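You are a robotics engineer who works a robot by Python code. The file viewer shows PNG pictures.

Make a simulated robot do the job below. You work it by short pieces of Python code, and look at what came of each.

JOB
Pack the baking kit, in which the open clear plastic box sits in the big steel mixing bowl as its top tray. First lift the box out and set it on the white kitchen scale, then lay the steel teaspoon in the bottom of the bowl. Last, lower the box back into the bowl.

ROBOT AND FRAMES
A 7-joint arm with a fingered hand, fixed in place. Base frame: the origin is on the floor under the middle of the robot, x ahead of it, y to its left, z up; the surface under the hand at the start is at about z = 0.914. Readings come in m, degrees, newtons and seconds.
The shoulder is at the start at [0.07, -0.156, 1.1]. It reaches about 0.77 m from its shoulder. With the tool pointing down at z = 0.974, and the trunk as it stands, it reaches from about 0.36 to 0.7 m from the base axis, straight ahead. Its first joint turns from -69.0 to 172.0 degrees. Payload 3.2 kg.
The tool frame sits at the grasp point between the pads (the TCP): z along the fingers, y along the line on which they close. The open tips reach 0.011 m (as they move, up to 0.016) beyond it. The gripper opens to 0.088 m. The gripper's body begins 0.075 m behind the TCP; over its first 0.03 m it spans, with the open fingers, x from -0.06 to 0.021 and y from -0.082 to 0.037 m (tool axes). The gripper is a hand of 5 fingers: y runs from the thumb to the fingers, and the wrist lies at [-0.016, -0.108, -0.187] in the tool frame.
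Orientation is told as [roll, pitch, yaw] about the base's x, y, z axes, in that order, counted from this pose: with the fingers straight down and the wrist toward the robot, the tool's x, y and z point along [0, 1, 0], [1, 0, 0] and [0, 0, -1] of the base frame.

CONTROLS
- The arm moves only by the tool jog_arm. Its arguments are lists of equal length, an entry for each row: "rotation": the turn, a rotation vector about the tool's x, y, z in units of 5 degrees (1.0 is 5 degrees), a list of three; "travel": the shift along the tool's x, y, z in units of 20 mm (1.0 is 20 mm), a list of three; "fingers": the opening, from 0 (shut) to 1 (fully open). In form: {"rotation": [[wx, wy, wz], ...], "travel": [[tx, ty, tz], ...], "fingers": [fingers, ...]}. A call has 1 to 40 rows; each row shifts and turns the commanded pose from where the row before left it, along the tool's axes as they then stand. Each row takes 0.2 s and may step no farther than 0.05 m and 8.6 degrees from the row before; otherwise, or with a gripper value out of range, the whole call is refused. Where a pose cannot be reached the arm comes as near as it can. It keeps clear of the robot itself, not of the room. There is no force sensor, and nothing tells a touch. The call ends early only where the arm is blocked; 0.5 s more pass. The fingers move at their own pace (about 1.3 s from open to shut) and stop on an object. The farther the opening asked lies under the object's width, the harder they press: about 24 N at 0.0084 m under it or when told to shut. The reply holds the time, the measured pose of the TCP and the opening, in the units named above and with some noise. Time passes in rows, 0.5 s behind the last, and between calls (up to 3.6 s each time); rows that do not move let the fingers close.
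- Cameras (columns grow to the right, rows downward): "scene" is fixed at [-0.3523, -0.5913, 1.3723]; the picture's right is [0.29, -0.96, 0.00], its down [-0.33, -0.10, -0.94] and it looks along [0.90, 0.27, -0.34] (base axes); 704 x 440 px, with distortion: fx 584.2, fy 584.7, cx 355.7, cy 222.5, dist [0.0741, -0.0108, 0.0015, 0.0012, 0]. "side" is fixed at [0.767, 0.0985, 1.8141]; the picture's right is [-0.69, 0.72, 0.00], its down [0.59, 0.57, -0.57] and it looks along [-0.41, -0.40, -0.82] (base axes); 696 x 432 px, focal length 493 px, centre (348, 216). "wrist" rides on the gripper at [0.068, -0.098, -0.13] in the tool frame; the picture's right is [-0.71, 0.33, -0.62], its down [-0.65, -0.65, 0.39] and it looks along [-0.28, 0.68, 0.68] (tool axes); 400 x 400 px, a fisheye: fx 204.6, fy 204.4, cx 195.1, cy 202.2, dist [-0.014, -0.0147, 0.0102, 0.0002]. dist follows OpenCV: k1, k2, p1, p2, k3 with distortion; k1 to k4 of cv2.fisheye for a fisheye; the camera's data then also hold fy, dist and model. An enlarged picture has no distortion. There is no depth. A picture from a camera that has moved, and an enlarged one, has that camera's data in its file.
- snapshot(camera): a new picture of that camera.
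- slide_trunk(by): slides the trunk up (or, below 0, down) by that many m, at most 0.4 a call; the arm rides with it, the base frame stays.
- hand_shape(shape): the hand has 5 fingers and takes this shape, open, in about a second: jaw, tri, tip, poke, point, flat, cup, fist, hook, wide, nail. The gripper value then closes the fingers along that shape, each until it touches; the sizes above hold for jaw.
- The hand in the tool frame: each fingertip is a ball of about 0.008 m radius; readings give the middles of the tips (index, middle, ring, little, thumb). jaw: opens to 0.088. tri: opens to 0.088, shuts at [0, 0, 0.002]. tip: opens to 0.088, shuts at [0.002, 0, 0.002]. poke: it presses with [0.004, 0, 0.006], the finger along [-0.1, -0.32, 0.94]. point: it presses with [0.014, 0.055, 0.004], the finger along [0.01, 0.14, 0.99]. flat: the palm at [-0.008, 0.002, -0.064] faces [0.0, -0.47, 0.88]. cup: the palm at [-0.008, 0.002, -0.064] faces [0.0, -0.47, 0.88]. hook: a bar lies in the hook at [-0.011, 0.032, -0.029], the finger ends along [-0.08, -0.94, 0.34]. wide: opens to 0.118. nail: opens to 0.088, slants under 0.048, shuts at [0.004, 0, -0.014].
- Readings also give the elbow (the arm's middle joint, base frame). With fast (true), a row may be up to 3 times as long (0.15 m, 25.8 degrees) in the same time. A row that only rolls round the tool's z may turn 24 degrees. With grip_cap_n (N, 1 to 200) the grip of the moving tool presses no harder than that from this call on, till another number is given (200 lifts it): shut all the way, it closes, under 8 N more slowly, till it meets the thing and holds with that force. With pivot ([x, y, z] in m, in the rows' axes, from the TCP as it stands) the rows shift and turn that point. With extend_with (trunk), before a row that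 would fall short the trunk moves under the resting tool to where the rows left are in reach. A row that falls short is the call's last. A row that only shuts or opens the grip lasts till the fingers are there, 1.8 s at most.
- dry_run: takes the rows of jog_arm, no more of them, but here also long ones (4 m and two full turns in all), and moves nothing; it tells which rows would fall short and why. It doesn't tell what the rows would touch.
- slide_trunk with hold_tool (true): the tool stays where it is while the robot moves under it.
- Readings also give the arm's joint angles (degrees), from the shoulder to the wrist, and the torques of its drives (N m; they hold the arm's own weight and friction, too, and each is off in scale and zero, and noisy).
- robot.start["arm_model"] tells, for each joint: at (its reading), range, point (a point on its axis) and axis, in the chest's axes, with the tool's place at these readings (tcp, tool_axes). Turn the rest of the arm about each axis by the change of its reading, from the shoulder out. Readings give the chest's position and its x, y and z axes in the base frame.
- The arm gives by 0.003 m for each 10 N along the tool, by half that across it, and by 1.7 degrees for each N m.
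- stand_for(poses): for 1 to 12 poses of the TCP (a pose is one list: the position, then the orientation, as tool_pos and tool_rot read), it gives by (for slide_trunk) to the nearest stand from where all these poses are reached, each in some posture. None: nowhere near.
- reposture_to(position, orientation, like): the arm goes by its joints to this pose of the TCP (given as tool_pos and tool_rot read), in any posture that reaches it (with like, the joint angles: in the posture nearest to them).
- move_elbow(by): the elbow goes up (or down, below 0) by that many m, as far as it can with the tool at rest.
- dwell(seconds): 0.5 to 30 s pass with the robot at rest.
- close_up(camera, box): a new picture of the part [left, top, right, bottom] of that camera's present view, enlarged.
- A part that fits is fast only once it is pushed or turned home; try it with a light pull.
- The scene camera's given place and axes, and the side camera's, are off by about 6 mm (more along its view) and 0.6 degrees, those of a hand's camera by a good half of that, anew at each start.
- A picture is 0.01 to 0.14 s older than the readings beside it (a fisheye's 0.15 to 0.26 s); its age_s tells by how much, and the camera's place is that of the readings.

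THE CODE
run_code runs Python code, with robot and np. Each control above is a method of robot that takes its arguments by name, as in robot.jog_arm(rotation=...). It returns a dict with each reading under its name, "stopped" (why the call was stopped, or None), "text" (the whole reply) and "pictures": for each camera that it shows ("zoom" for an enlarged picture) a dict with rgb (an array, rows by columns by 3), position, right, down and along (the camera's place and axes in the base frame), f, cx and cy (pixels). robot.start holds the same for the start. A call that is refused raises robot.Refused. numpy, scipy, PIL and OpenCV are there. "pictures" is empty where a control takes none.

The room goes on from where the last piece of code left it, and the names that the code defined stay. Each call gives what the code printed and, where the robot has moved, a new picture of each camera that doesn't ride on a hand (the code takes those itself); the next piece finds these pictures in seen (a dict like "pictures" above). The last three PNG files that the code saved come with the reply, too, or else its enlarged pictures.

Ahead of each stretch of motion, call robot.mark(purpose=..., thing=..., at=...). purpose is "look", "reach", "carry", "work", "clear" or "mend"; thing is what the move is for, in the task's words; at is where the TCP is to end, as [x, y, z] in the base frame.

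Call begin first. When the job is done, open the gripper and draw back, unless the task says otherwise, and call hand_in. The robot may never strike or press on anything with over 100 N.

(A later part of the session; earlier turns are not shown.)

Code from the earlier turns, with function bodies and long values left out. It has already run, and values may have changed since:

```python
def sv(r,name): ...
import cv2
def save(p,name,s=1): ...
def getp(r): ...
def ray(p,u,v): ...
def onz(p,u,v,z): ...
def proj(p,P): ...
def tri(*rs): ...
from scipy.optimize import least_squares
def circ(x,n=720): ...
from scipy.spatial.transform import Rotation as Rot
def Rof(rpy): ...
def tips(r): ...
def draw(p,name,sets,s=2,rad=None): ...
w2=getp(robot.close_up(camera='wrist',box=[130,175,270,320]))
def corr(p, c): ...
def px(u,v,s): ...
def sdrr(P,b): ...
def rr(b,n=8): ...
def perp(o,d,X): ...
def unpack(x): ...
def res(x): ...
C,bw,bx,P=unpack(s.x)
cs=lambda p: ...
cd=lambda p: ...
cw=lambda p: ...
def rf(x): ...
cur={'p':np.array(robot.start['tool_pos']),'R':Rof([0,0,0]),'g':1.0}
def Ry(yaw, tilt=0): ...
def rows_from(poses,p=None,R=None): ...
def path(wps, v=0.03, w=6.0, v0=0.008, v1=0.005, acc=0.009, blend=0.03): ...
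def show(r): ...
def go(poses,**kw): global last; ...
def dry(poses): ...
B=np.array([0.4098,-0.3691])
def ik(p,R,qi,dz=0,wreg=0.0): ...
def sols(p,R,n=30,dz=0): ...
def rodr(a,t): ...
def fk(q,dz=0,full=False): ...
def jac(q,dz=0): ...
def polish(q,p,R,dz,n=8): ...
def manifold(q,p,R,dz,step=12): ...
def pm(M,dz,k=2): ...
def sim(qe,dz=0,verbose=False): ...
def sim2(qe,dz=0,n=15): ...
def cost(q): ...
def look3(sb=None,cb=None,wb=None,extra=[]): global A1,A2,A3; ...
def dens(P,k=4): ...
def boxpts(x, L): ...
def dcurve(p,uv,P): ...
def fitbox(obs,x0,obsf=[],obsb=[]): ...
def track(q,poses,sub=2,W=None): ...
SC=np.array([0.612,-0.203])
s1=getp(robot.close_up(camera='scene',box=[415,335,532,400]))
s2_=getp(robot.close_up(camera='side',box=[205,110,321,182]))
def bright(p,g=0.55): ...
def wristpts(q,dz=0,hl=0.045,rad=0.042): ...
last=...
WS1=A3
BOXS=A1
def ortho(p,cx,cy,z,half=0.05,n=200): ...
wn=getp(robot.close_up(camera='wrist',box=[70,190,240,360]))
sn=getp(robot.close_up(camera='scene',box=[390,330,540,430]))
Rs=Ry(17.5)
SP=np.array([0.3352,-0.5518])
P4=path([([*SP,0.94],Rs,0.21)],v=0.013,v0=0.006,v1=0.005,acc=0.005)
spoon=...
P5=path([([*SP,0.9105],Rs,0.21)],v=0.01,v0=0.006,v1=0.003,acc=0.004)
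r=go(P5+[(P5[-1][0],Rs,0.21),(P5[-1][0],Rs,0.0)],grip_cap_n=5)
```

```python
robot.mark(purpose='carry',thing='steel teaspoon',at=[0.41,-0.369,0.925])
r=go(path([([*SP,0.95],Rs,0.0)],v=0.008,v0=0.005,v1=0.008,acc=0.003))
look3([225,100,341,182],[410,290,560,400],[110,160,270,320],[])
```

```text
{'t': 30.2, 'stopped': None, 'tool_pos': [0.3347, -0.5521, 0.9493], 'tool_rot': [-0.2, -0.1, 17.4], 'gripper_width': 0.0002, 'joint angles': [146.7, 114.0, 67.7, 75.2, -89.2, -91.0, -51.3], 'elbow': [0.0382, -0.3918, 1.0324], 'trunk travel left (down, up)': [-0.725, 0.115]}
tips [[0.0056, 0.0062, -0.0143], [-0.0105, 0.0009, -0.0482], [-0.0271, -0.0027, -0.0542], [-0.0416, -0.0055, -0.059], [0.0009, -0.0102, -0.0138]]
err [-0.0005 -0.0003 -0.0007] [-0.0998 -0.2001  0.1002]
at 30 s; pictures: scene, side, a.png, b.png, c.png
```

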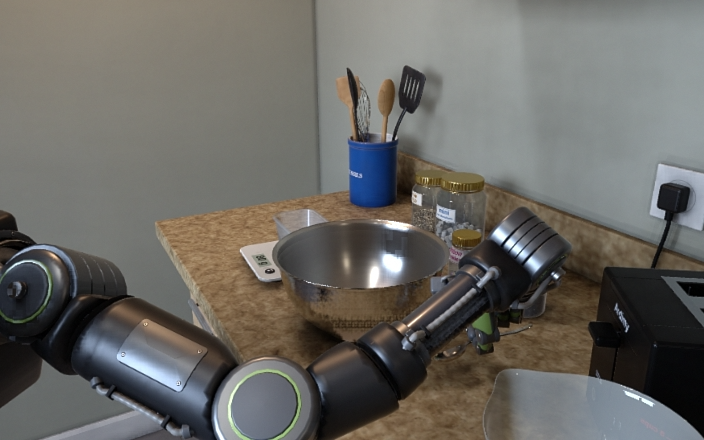

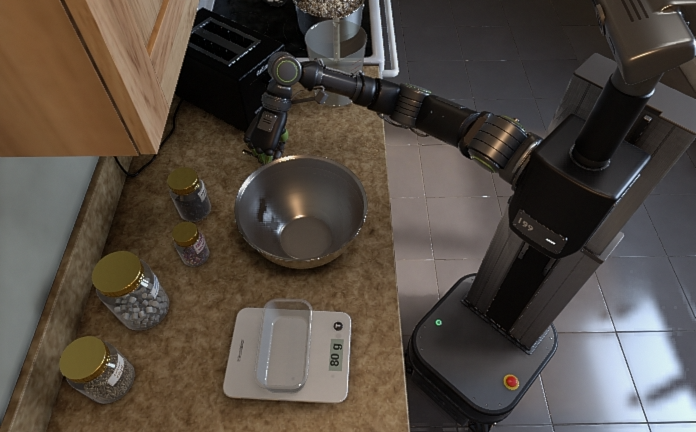

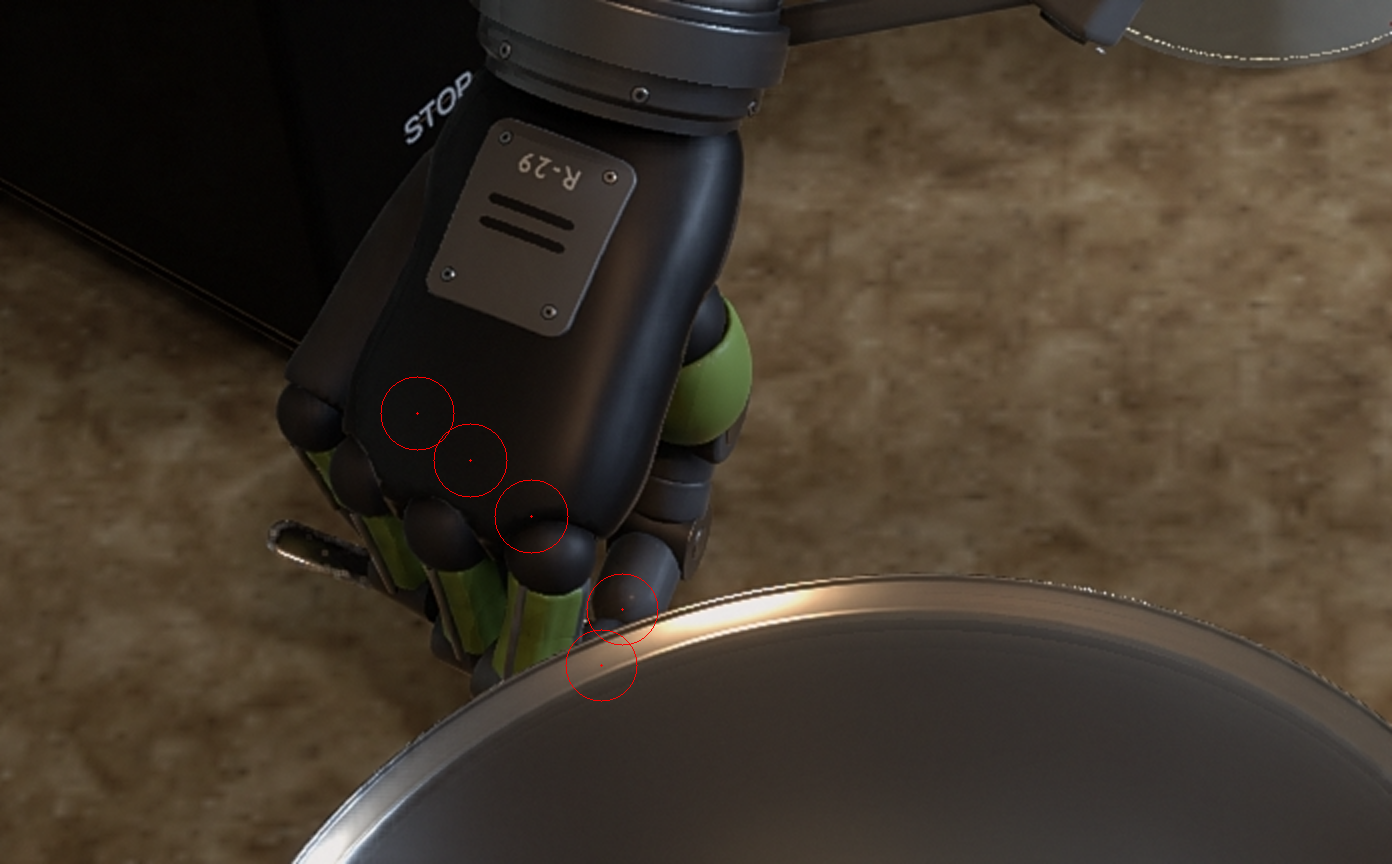

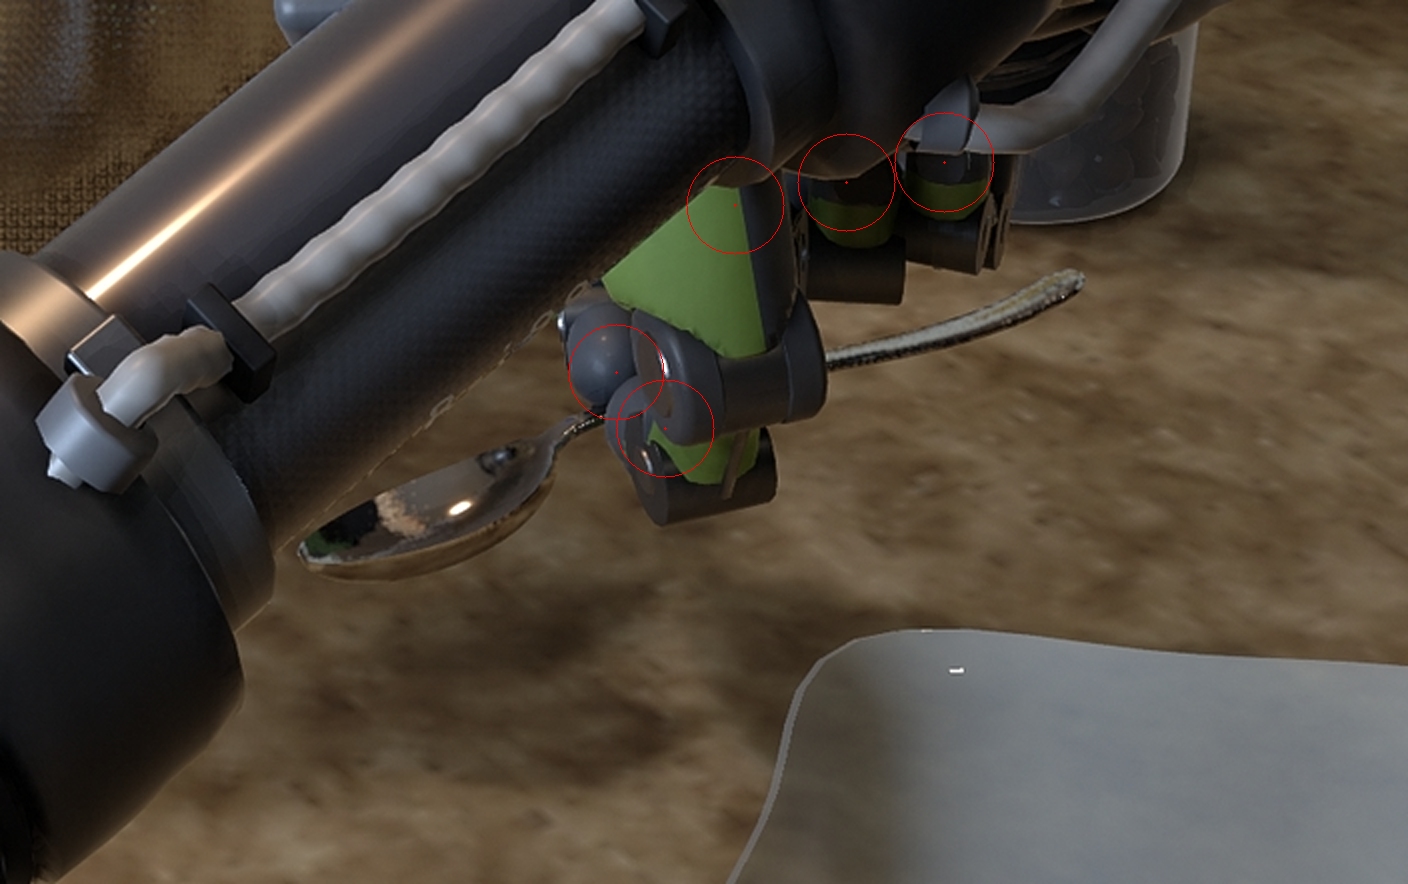

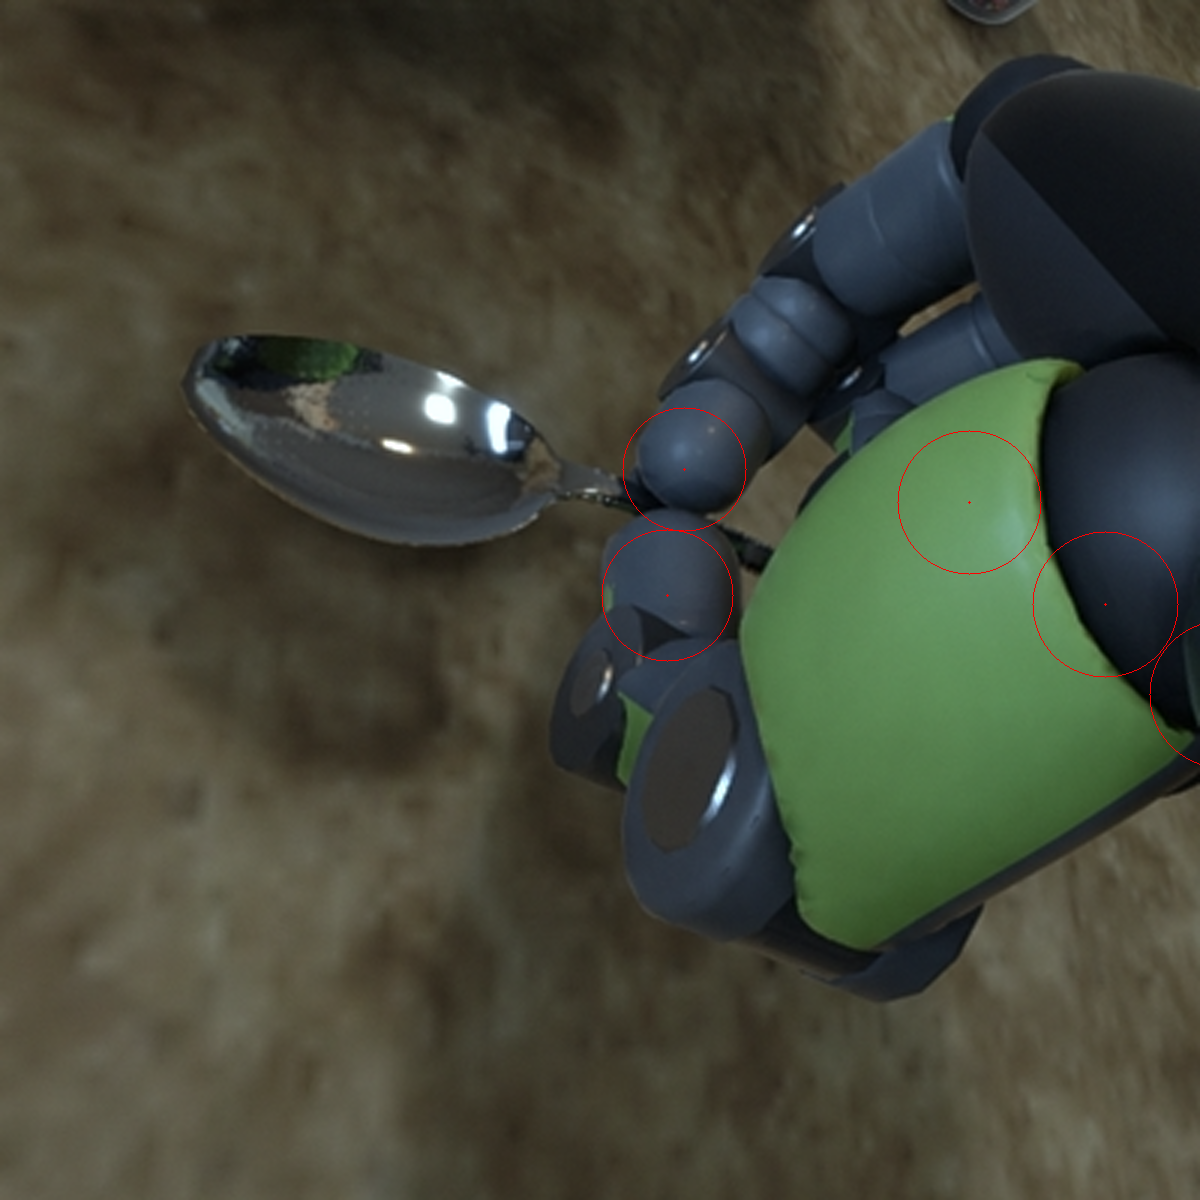

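```python
tip_,e1=tri(ray(cs(A2),*px(301,553,2)),ray(cw(A3),*px(190,368,3))); neck_,e2=tri(ray(cs(A2),*px(556,437,2)),ray(cw(A3),*px(570,477,3))); end_,e3=tri(ray(cs(A2),*px(1082,279,2)),ray(cd(A1),*px(271,535,2)))
print(tip_,e1,neck_,e2,end_,e3,np.linalg.norm(tip_-end_))
Rm=Rof(last['tool_rot']); sl=(np.array([tip_,neck_,end_])-last['tool_pos'])@Rm; print('in tool',sl)
d=tip_-end_; print('dir',np.degrees(np.arctan2(d[1],d[0])),'pitch',np.degrees(np.arcsin(d[2]/np.linalg.norm(d))))
zs=[0.916,0.926,0.936,0.946,0.956,0.966,0.976,0.986,0.996,1.006,1.026,1.039]; rs=[0.054,0.065,0.076,0.086,0.094,0.101,0.106,0.111,0.114,0.117,0.120,0.122]
prof=np.concatenate([np.stack([np.linspace(0,0.054,30),np.full(30,0.916)],1),np.stack([np.interp(np.linspace(0.916,1.039,100),zs,rs),np.linspace(0.916,1.039,100)],1),[[0.129,1.039]]])
hand={'cam':([0.073,-0.110,-0.142],0.021),'flange':([-0.016,-0.072,-0.138],0.042),'wrist':([-0.016,-0.108,-0.187],0.05),'heel':([-0.04,-0.05,-0.105],0.022),'thumb':([0.003,-0.045,-0.04],0.013),'thumbbase':([0.005,-0.04,-0.075],0.018),'little':([-0.048,0.025,-0.04],0.011),'ring':([-0.03,0.025,-0.032],0.011),'idx':([0.006,0.038,-0.035],0.011),'idxd':([0.005,0.02,-0.02],0.009)}
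def clear(p,R):
    out={}
    for k,(c,rad) in hand.items():
        X=p+R@np.array(c); out[k]=round(float(np.linalg.norm(prof-[np.hypot(*(X[:2]-B)),X[2]],axis=1).min()-rad),3)
    return out
for tx,ty in ((0,0),(10,0),(10,8),(8,12),(12,15)):
    R=Ry(17.5,tx)@Rot.from_rotvec([0,np.radians(ty),0]).as_matrix(); mid=(sl[0]+sl[2])/2
    p=np.array([*B,0.919]); p[:2]-=(R@mid)[:2]
    q,e=polish(np.array([140,110,62,110,-110,-80,-10.]),p,R,0,30)
    print(tx,ty,p,(p+sl@R.T)[:,2],clear(p,R),q.round(),fk(q,0,True)[2][3])
```

```text
[ 0.3031 -0.4995  0.9431] [0.0, 0.0] [ 0.3292 -0.5368  0.9558] [0.0002, 0.0002] [ 0.37   -0.6168  0.9752] [0.0003, 0.0003] 0.1388152310907973
in tool [[ 0.0597 -0.0144  0.006 ]
 [ 0.0162 -0.0007 -0.0065]
 [-0.0724  0.0143 -0.0256]]
dir 119.68106380468096 pitch -13.365741116426245
0 0 [ 0.4079 -0.363   0.919 ] [0.913  0.9255 0.9446] {'cam': 0.002, 'flange': 0.011, 'wrist': 0.018, 'heel': 0.037, 'thumb': 0.024, 'thumbbase': 0.047, 'little': 0.024, 'ring': 0.024, 'idx': 0.027, 'idxd': 0.014} [140. 118.  55. 114. -95. -73. -17.] [ 0.0208 -0.3874  1.0162]
10 0 [ 0.4063 -0.3635  0.919 ] [0.9156 0.9255 0.9417] {'cam': 0.018, 'flange': 0.036, 'wrist': 0.045, 'heel': 0.051, 'thumb': 0.033, 'thumbbase': 0.059, 'little': 0.019, 'ring': 0.019, 'idx': 0.019, 'idxd': 0.01} [139. 108.  54. 110. -93. -79. -12.] [ 0.0464 -0.4001  1.0472]
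10 8 [ 0.4061 -0.3622  0.919 ] [0.9239 0.9277 0.9316] {'cam': 0.03, 'flange': 0.028, 'wrist': 0.038, 'heel': 0.04, 'thumb': 0.034, 'thumbbase': 0.061, 'little': 0.012, 'ring': 0.015, 'idx': 0.02, 'idxd': 0.011} [140. 106.  52. 104. -86. -79. -13.] [ 0.0522 -0.4015  1.0515]
8 12 [ 0.4063 -0.3615  0.919 ] [0.9275 0.9287 0.9269] {'cam': 0.031, 'flange': 0.019, 'wrist': 0.028, 'heel': 0.032, 'thumb': 0.032, 'thumbbase': 0.058, 'little': 0.01, 'ring': 0.013, 'idx': 0.021, 'idxd': 0.012} [141. 107.  51. 102. -82. -79. -14.] [ 0.0502 -0.4005  1.0475]
12 15 [ 0.4057 -0.3613  0.919 ] [0.9315 0.9294 0.9219] {'cam': 0.044, 'flange': 0.022, 'wrist': 0.032, 'heel': 0.031, 'thumb': 0.036, 'thumbbase': 0.062, 'little': 0.005, 'ring': 0.009, 'idx': 0.018, 'idxd': 0.01} [141. 103.  50.  98. -78. -80. -13.] [ 0.0626 -0.4039  1.0623]
at 30 s; pictures: none, as the robot has not moved
```

```python
Rd=Ry(17.5,10)@Rot.from_rotvec([0,np.radians(6),0]).as_matrix()
PD=np.array([0.4061,-0.3625])
robot.mark(purpose='carry',thing='steel teaspoon',at=[0.406,-0.3625,0.92])
P6=path([([*SP,1.085],Rs,0),([*PD,1.085],Rd,0),([*PD,0.945],Rd,0)],v=0.022,v0=0.008,v1=0.005,acc=0.004,blend=0.035)
mn=9
for p_ in P6:
    X=p_[0]+np.linspace(sl[0]+[0,0,0.012],sl[2],15)@p_[1].T
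    mn=min(mn,min(np.linalg.norm(prof-[np.hypot(*(x[:2]-B)),x[2]],axis=1).min() for x in X) if p_[0][2]>1.0 else 9)
print('spoon to bowl',mn,len(P6),'hand',min(min(clear(p_[0],p_[1]).values()) for p_ in P6))
assert mn>0.012
r=go(P6)
look3([235,150,375,270],[280,170,440,300],[90,140,290,340],[last['tool_pos']+np.linspace(sl[0],sl[2],20)@Rof(last['tool_rot']).T,circ([*B,0.916,0.056],60)])
```

```text
spoon to bowl 0.030248502121148848 26 hand 0.03
{'t': 35.8, 'stopped': None, 'tool_pos': [0.406, -0.3618, 0.9445], 'tool_rot': [6.0, 10.0, 17.6], 'gripper_width': 0.0002, 'joint angles': [134.7, 104.5, 60.2, 105.3, -84.9, -80.8, -11.9], 'elbow': [0.053, -0.4018, 1.0672], 'trunk travel left (down, up)': [-0.725, 0.115]}
tips [[0.0056, 0.0062, -0.0143], [-0.0105, 0.0009, -0.0482], [-0.0271, -0.0027, -0.0542], [-0.0416, -0.0055, -0.059], [0.002, -0.0095, -0.0143]]
err [-0.0001  0.0007 -0.0005] [ 0.0103 -0.0174 -0.0979]
at 36 s; pictures: scene, side, a.png, b.png, c.png
```

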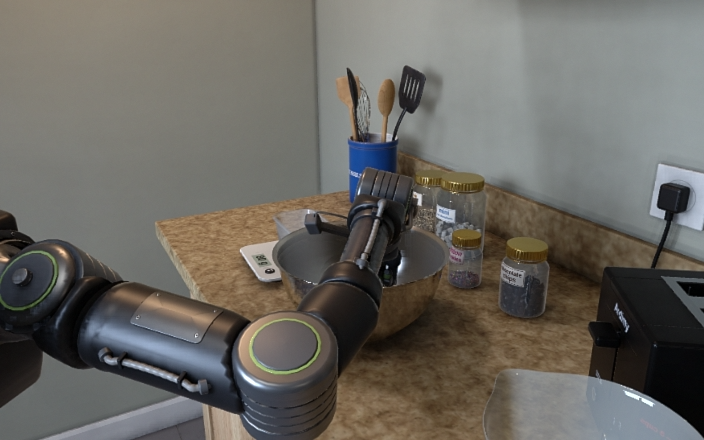

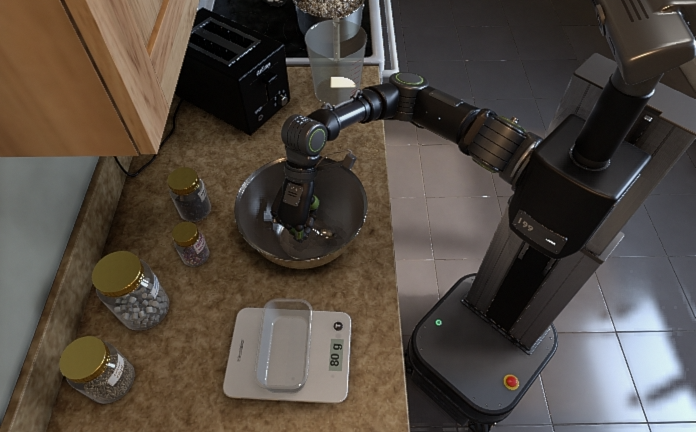

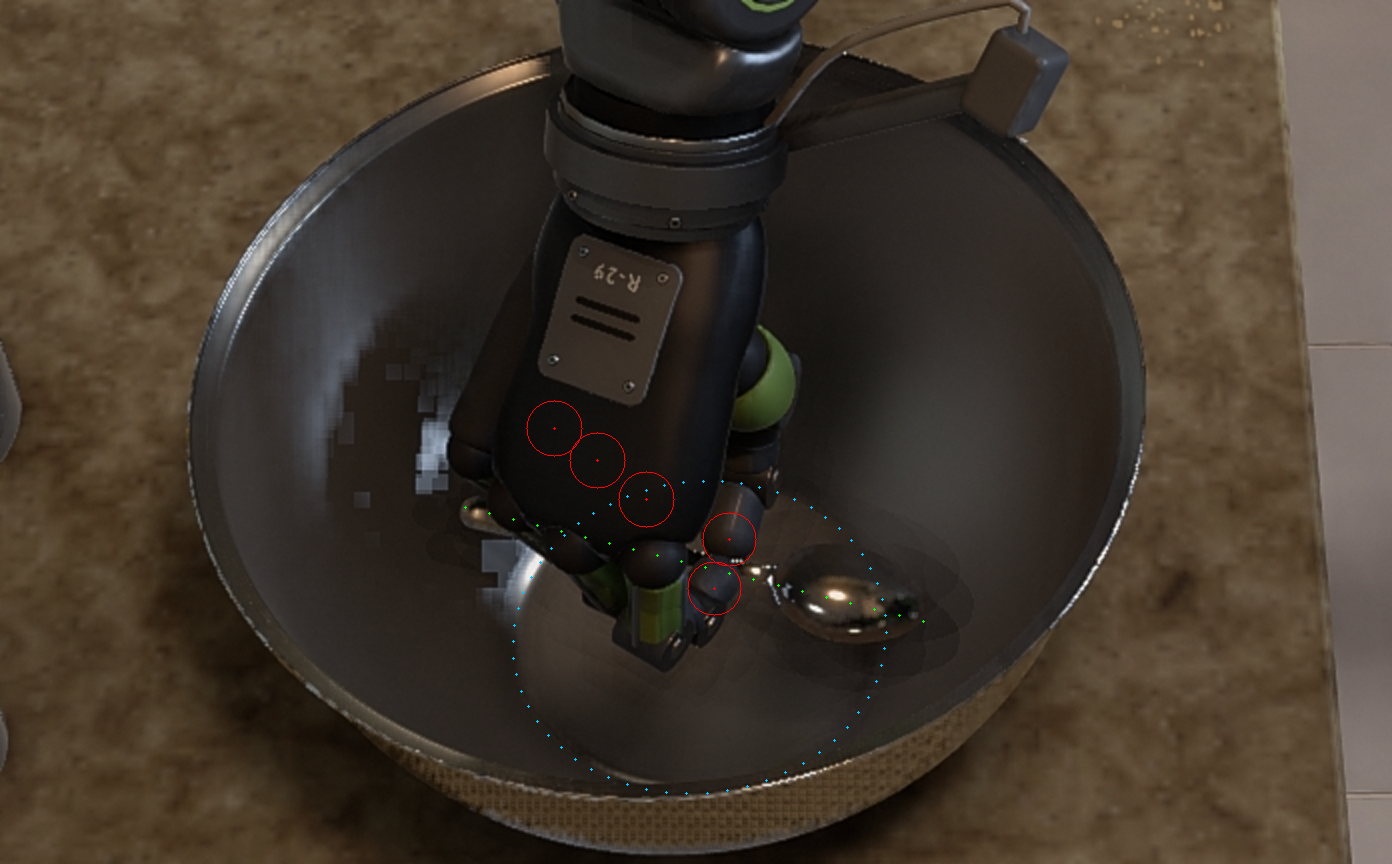

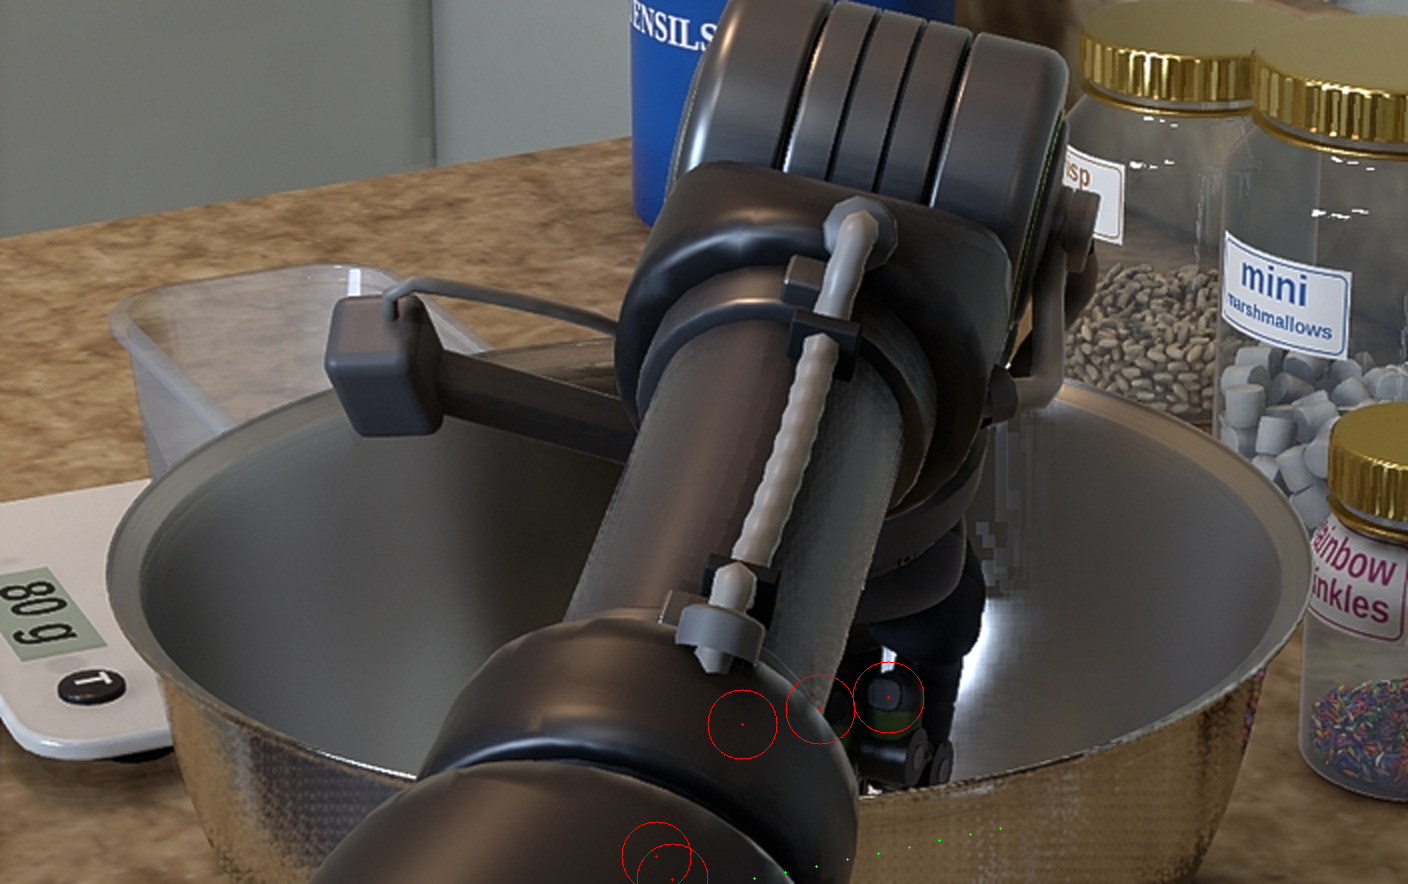

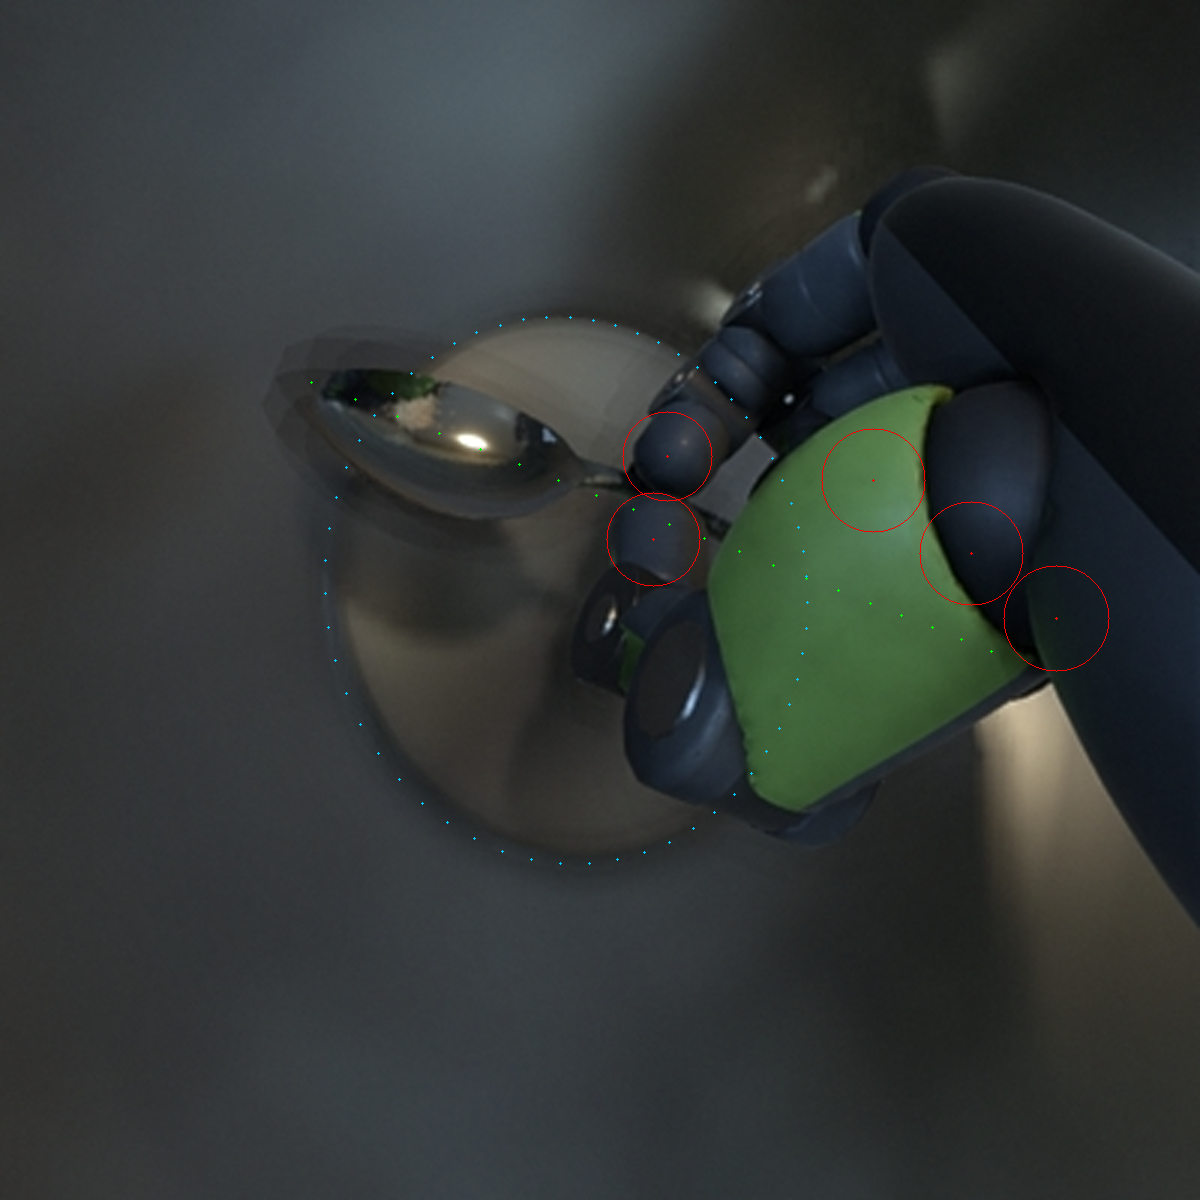

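```python
r=go(path([([*PD,0.921],Rd,0)],v=0.007,v0=0.005,v1=0.002,acc=0.002))
look3([255,185,355,265],None,[90,140,290,340],[last['tool_pos']+np.linspace(sl[0],sl[2],20)@Rof(last['tool_rot']).T,circ([*B,0.916,0.056],60)])
save(bright(A1,0.7),'b.png',2)
```

```text
{'t': 37.3, 'stopped': None, 'tool_pos': [0.4074, -0.3621, 0.9243], 'tool_rot': [5.8, 9.5, 17.7], 'gripper_width': 0.0002, 'joint angles': [134.7, 105.6, 57.6, 105.7, -86.0, -78.2, -12.7], 'elbow': [0.0479, -0.4023, 1.0598], 'trunk travel left (down, up)': [-0.725, 0.115]}
tips [[0.006, 0.0063, -0.0168], [-0.0105, 0.0009, -0.0482], [-0.0271, -0.0027, -0.0542], [-0.0416, -0.0055, -0.059], [0.0019, -0.0103, -0.0142]]
err [0.0013 0.0004 0.0033] [-0.4771 -0.2339 -0.2475]
at 37 s; pictures: scene, side, a.png, c.png, b.png
```

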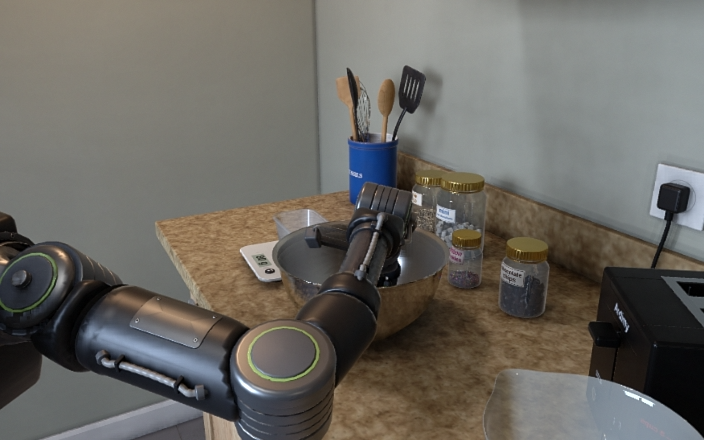

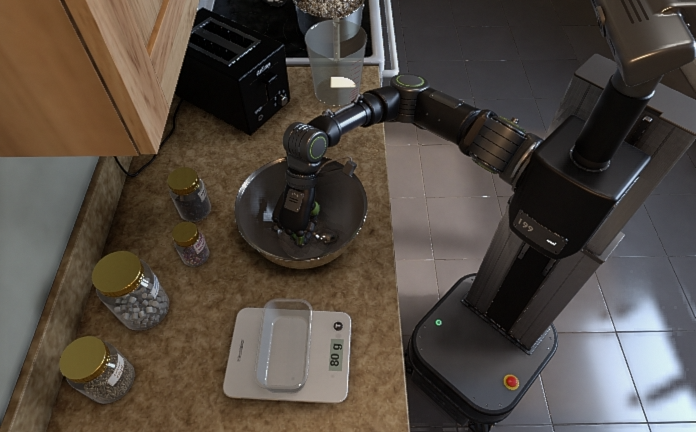

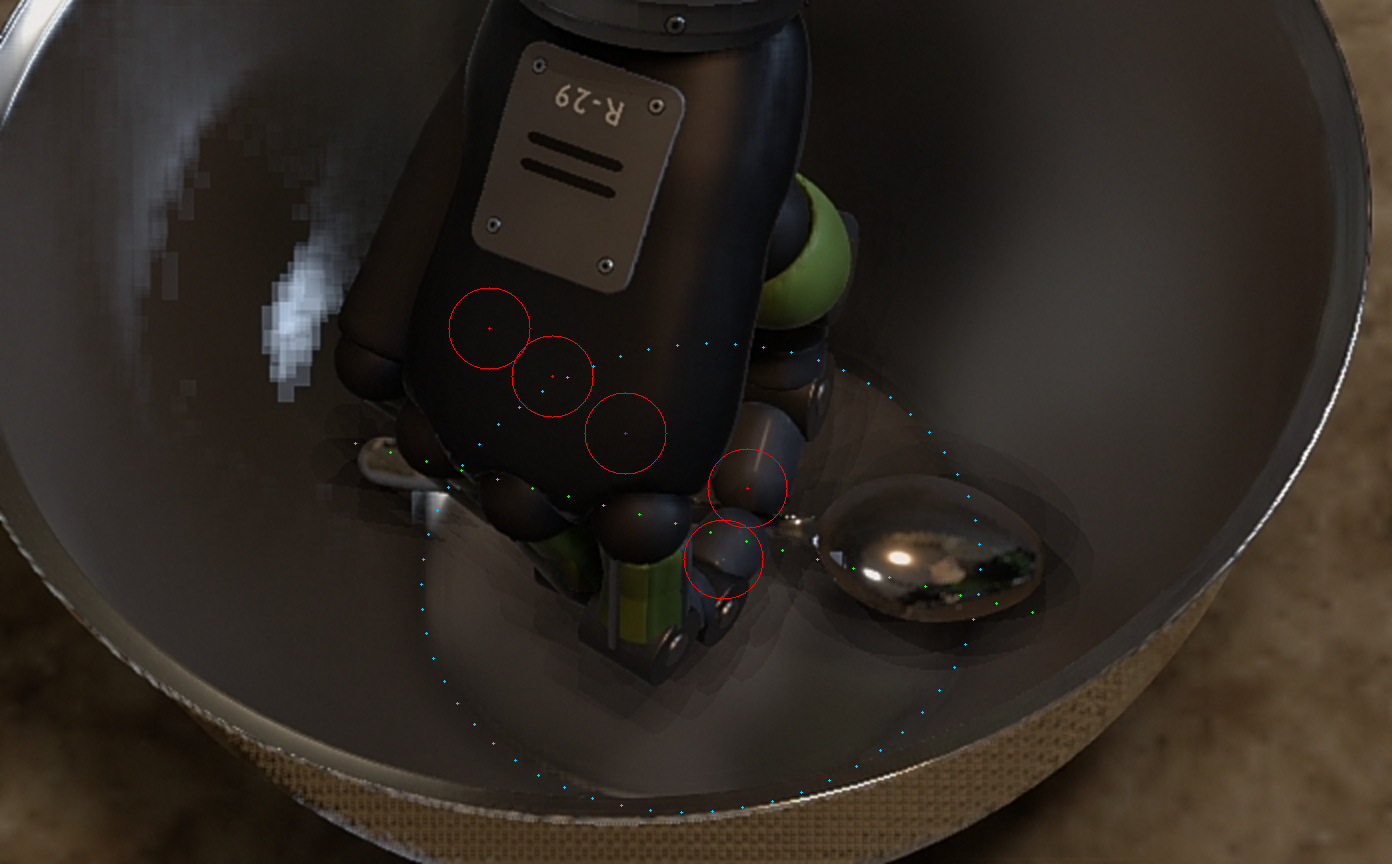

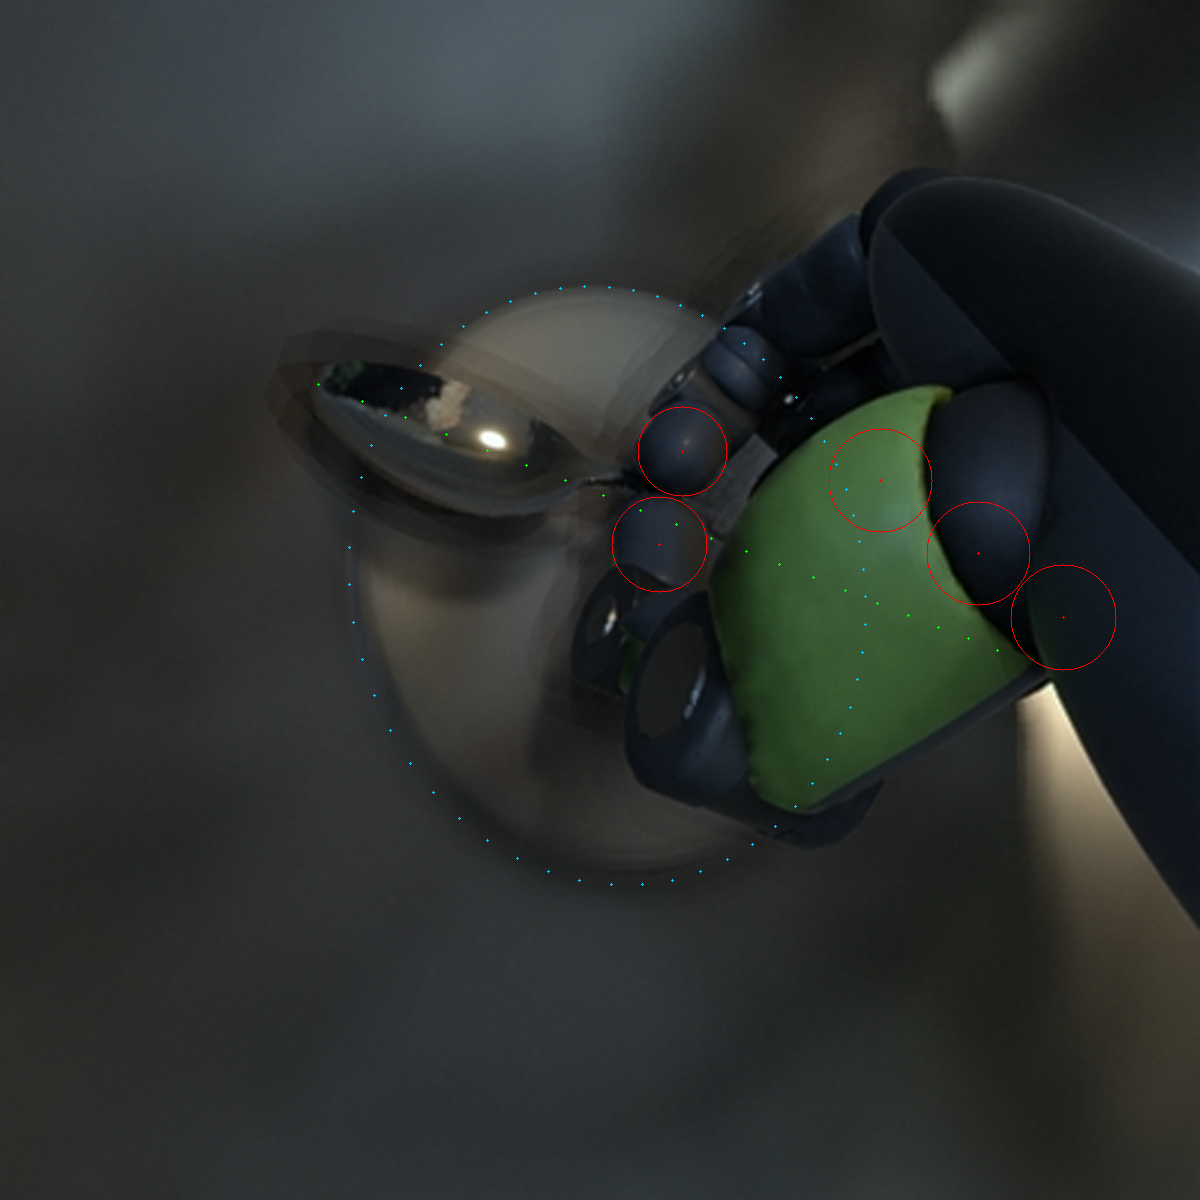

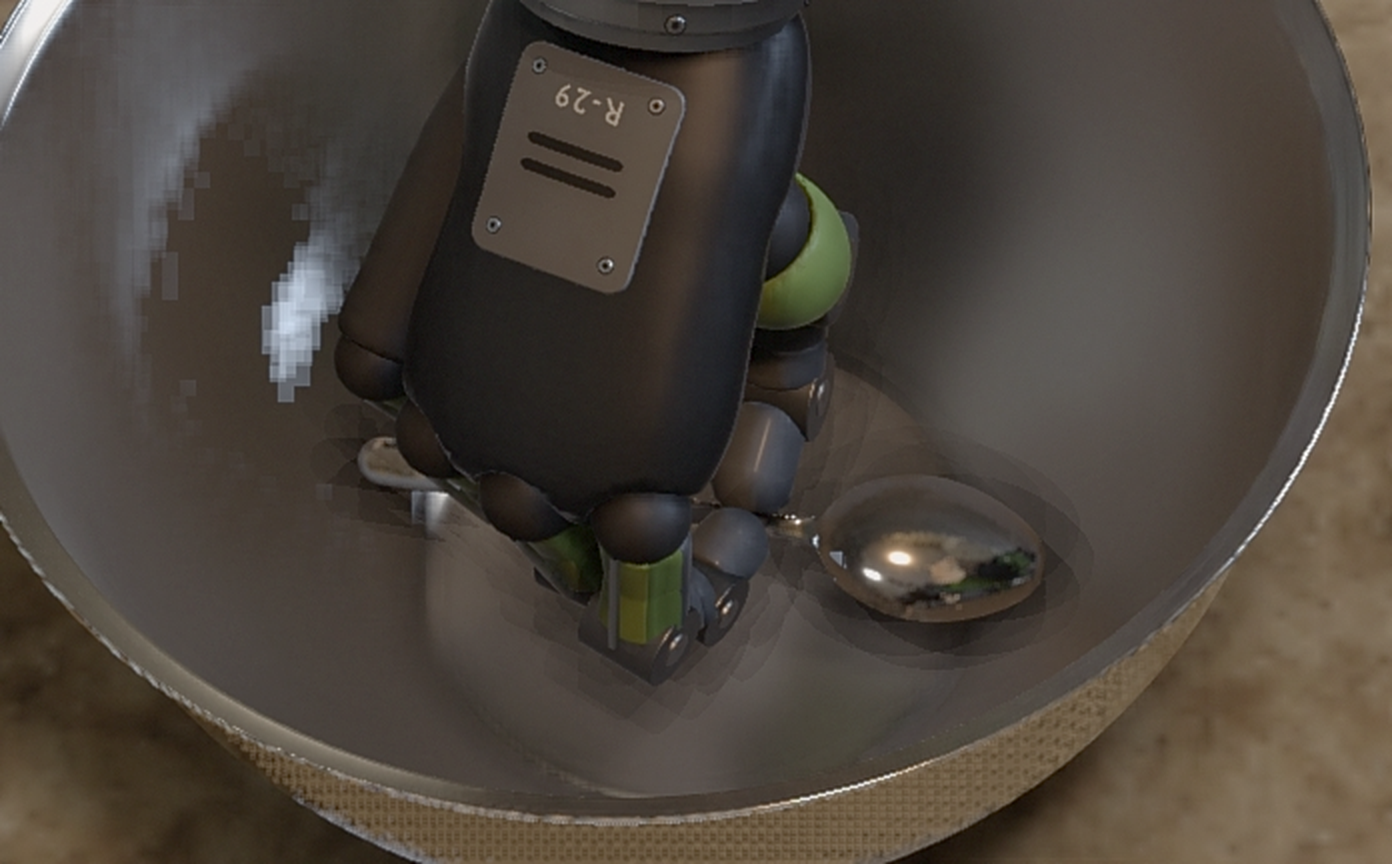

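```python
ob=[px(*a,2) for a in [(640,60),(720,58),(800,60),(860,88),(886,150),(872,370),(858,570),(835,645),(760,686),(680,685),(590,683),(520,655),(488,580),(512,370),(540,150),(570,90)]]
def f(x):
    b=np.r_[x[:4],bx[4:]]; return [sdrr(onz(cd(BOXS),*uv,x[2]),b) for uv in ob]+[(x[2]-0.990)*0.5]
s_=least_squares(f,[*SC,0.99,0.78],x_scale=0.001); bs=np.r_[s_.x,bx[4:]]; print(bs,np.degrees(bs[3]),np.abs(s_.fun).max())
Rg=Ry(np.degrees(bs[3])-90); G=bs[:2].copy()
robot.mark(purpose='clear',thing='steel teaspoon',at=[0.406,-0.3625,1.08])
pz=np.array([*PD,0.9235])
r=go([(pz,Rd,0.0),(pz,Rd,0.27)]+[(pz+[0,0,h],Rd,0.27) for h in (0.004,0.012,0.024)])
look3([255,185,355,265],None,[90,140,290,340],[circ([*B,0.916,0.056],60)])
```

```text
[ 0.6108 -0.201   0.9884  0.7525  0.1631  0.0904  0.0247] 43.11593539962733 0.0013966908716982196
{'t': 39.5, 'stopped': None, 'tool_pos': [0.4051, -0.3631, 0.9471], 'tool_rot': [5.9, 9.8, 17.7], 'gripper_width': 0.0234, 'joint angles': [135.8, 104.3, 60.1, 105.0, -84.9, -81.8, -11.7], 'elbow': [0.0555, -0.4048, 1.0599], 'trunk travel left (down, up)': [-0.725, 0.115]}
tips [[0.0046, 0.0195, -0.0141], [-0.0099, -0.0012, -0.0405], [-0.0287, -0.0048, -0.0468], [-0.042, -0.0069, -0.0531], [0.0025, -0.0204, -0.0134]]
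err [-0.001  -0.0006 -0.0004] [-0.1785 -0.1344 -0.2167]
at 40 s; pictures: scene, side, a.png, c.png
```

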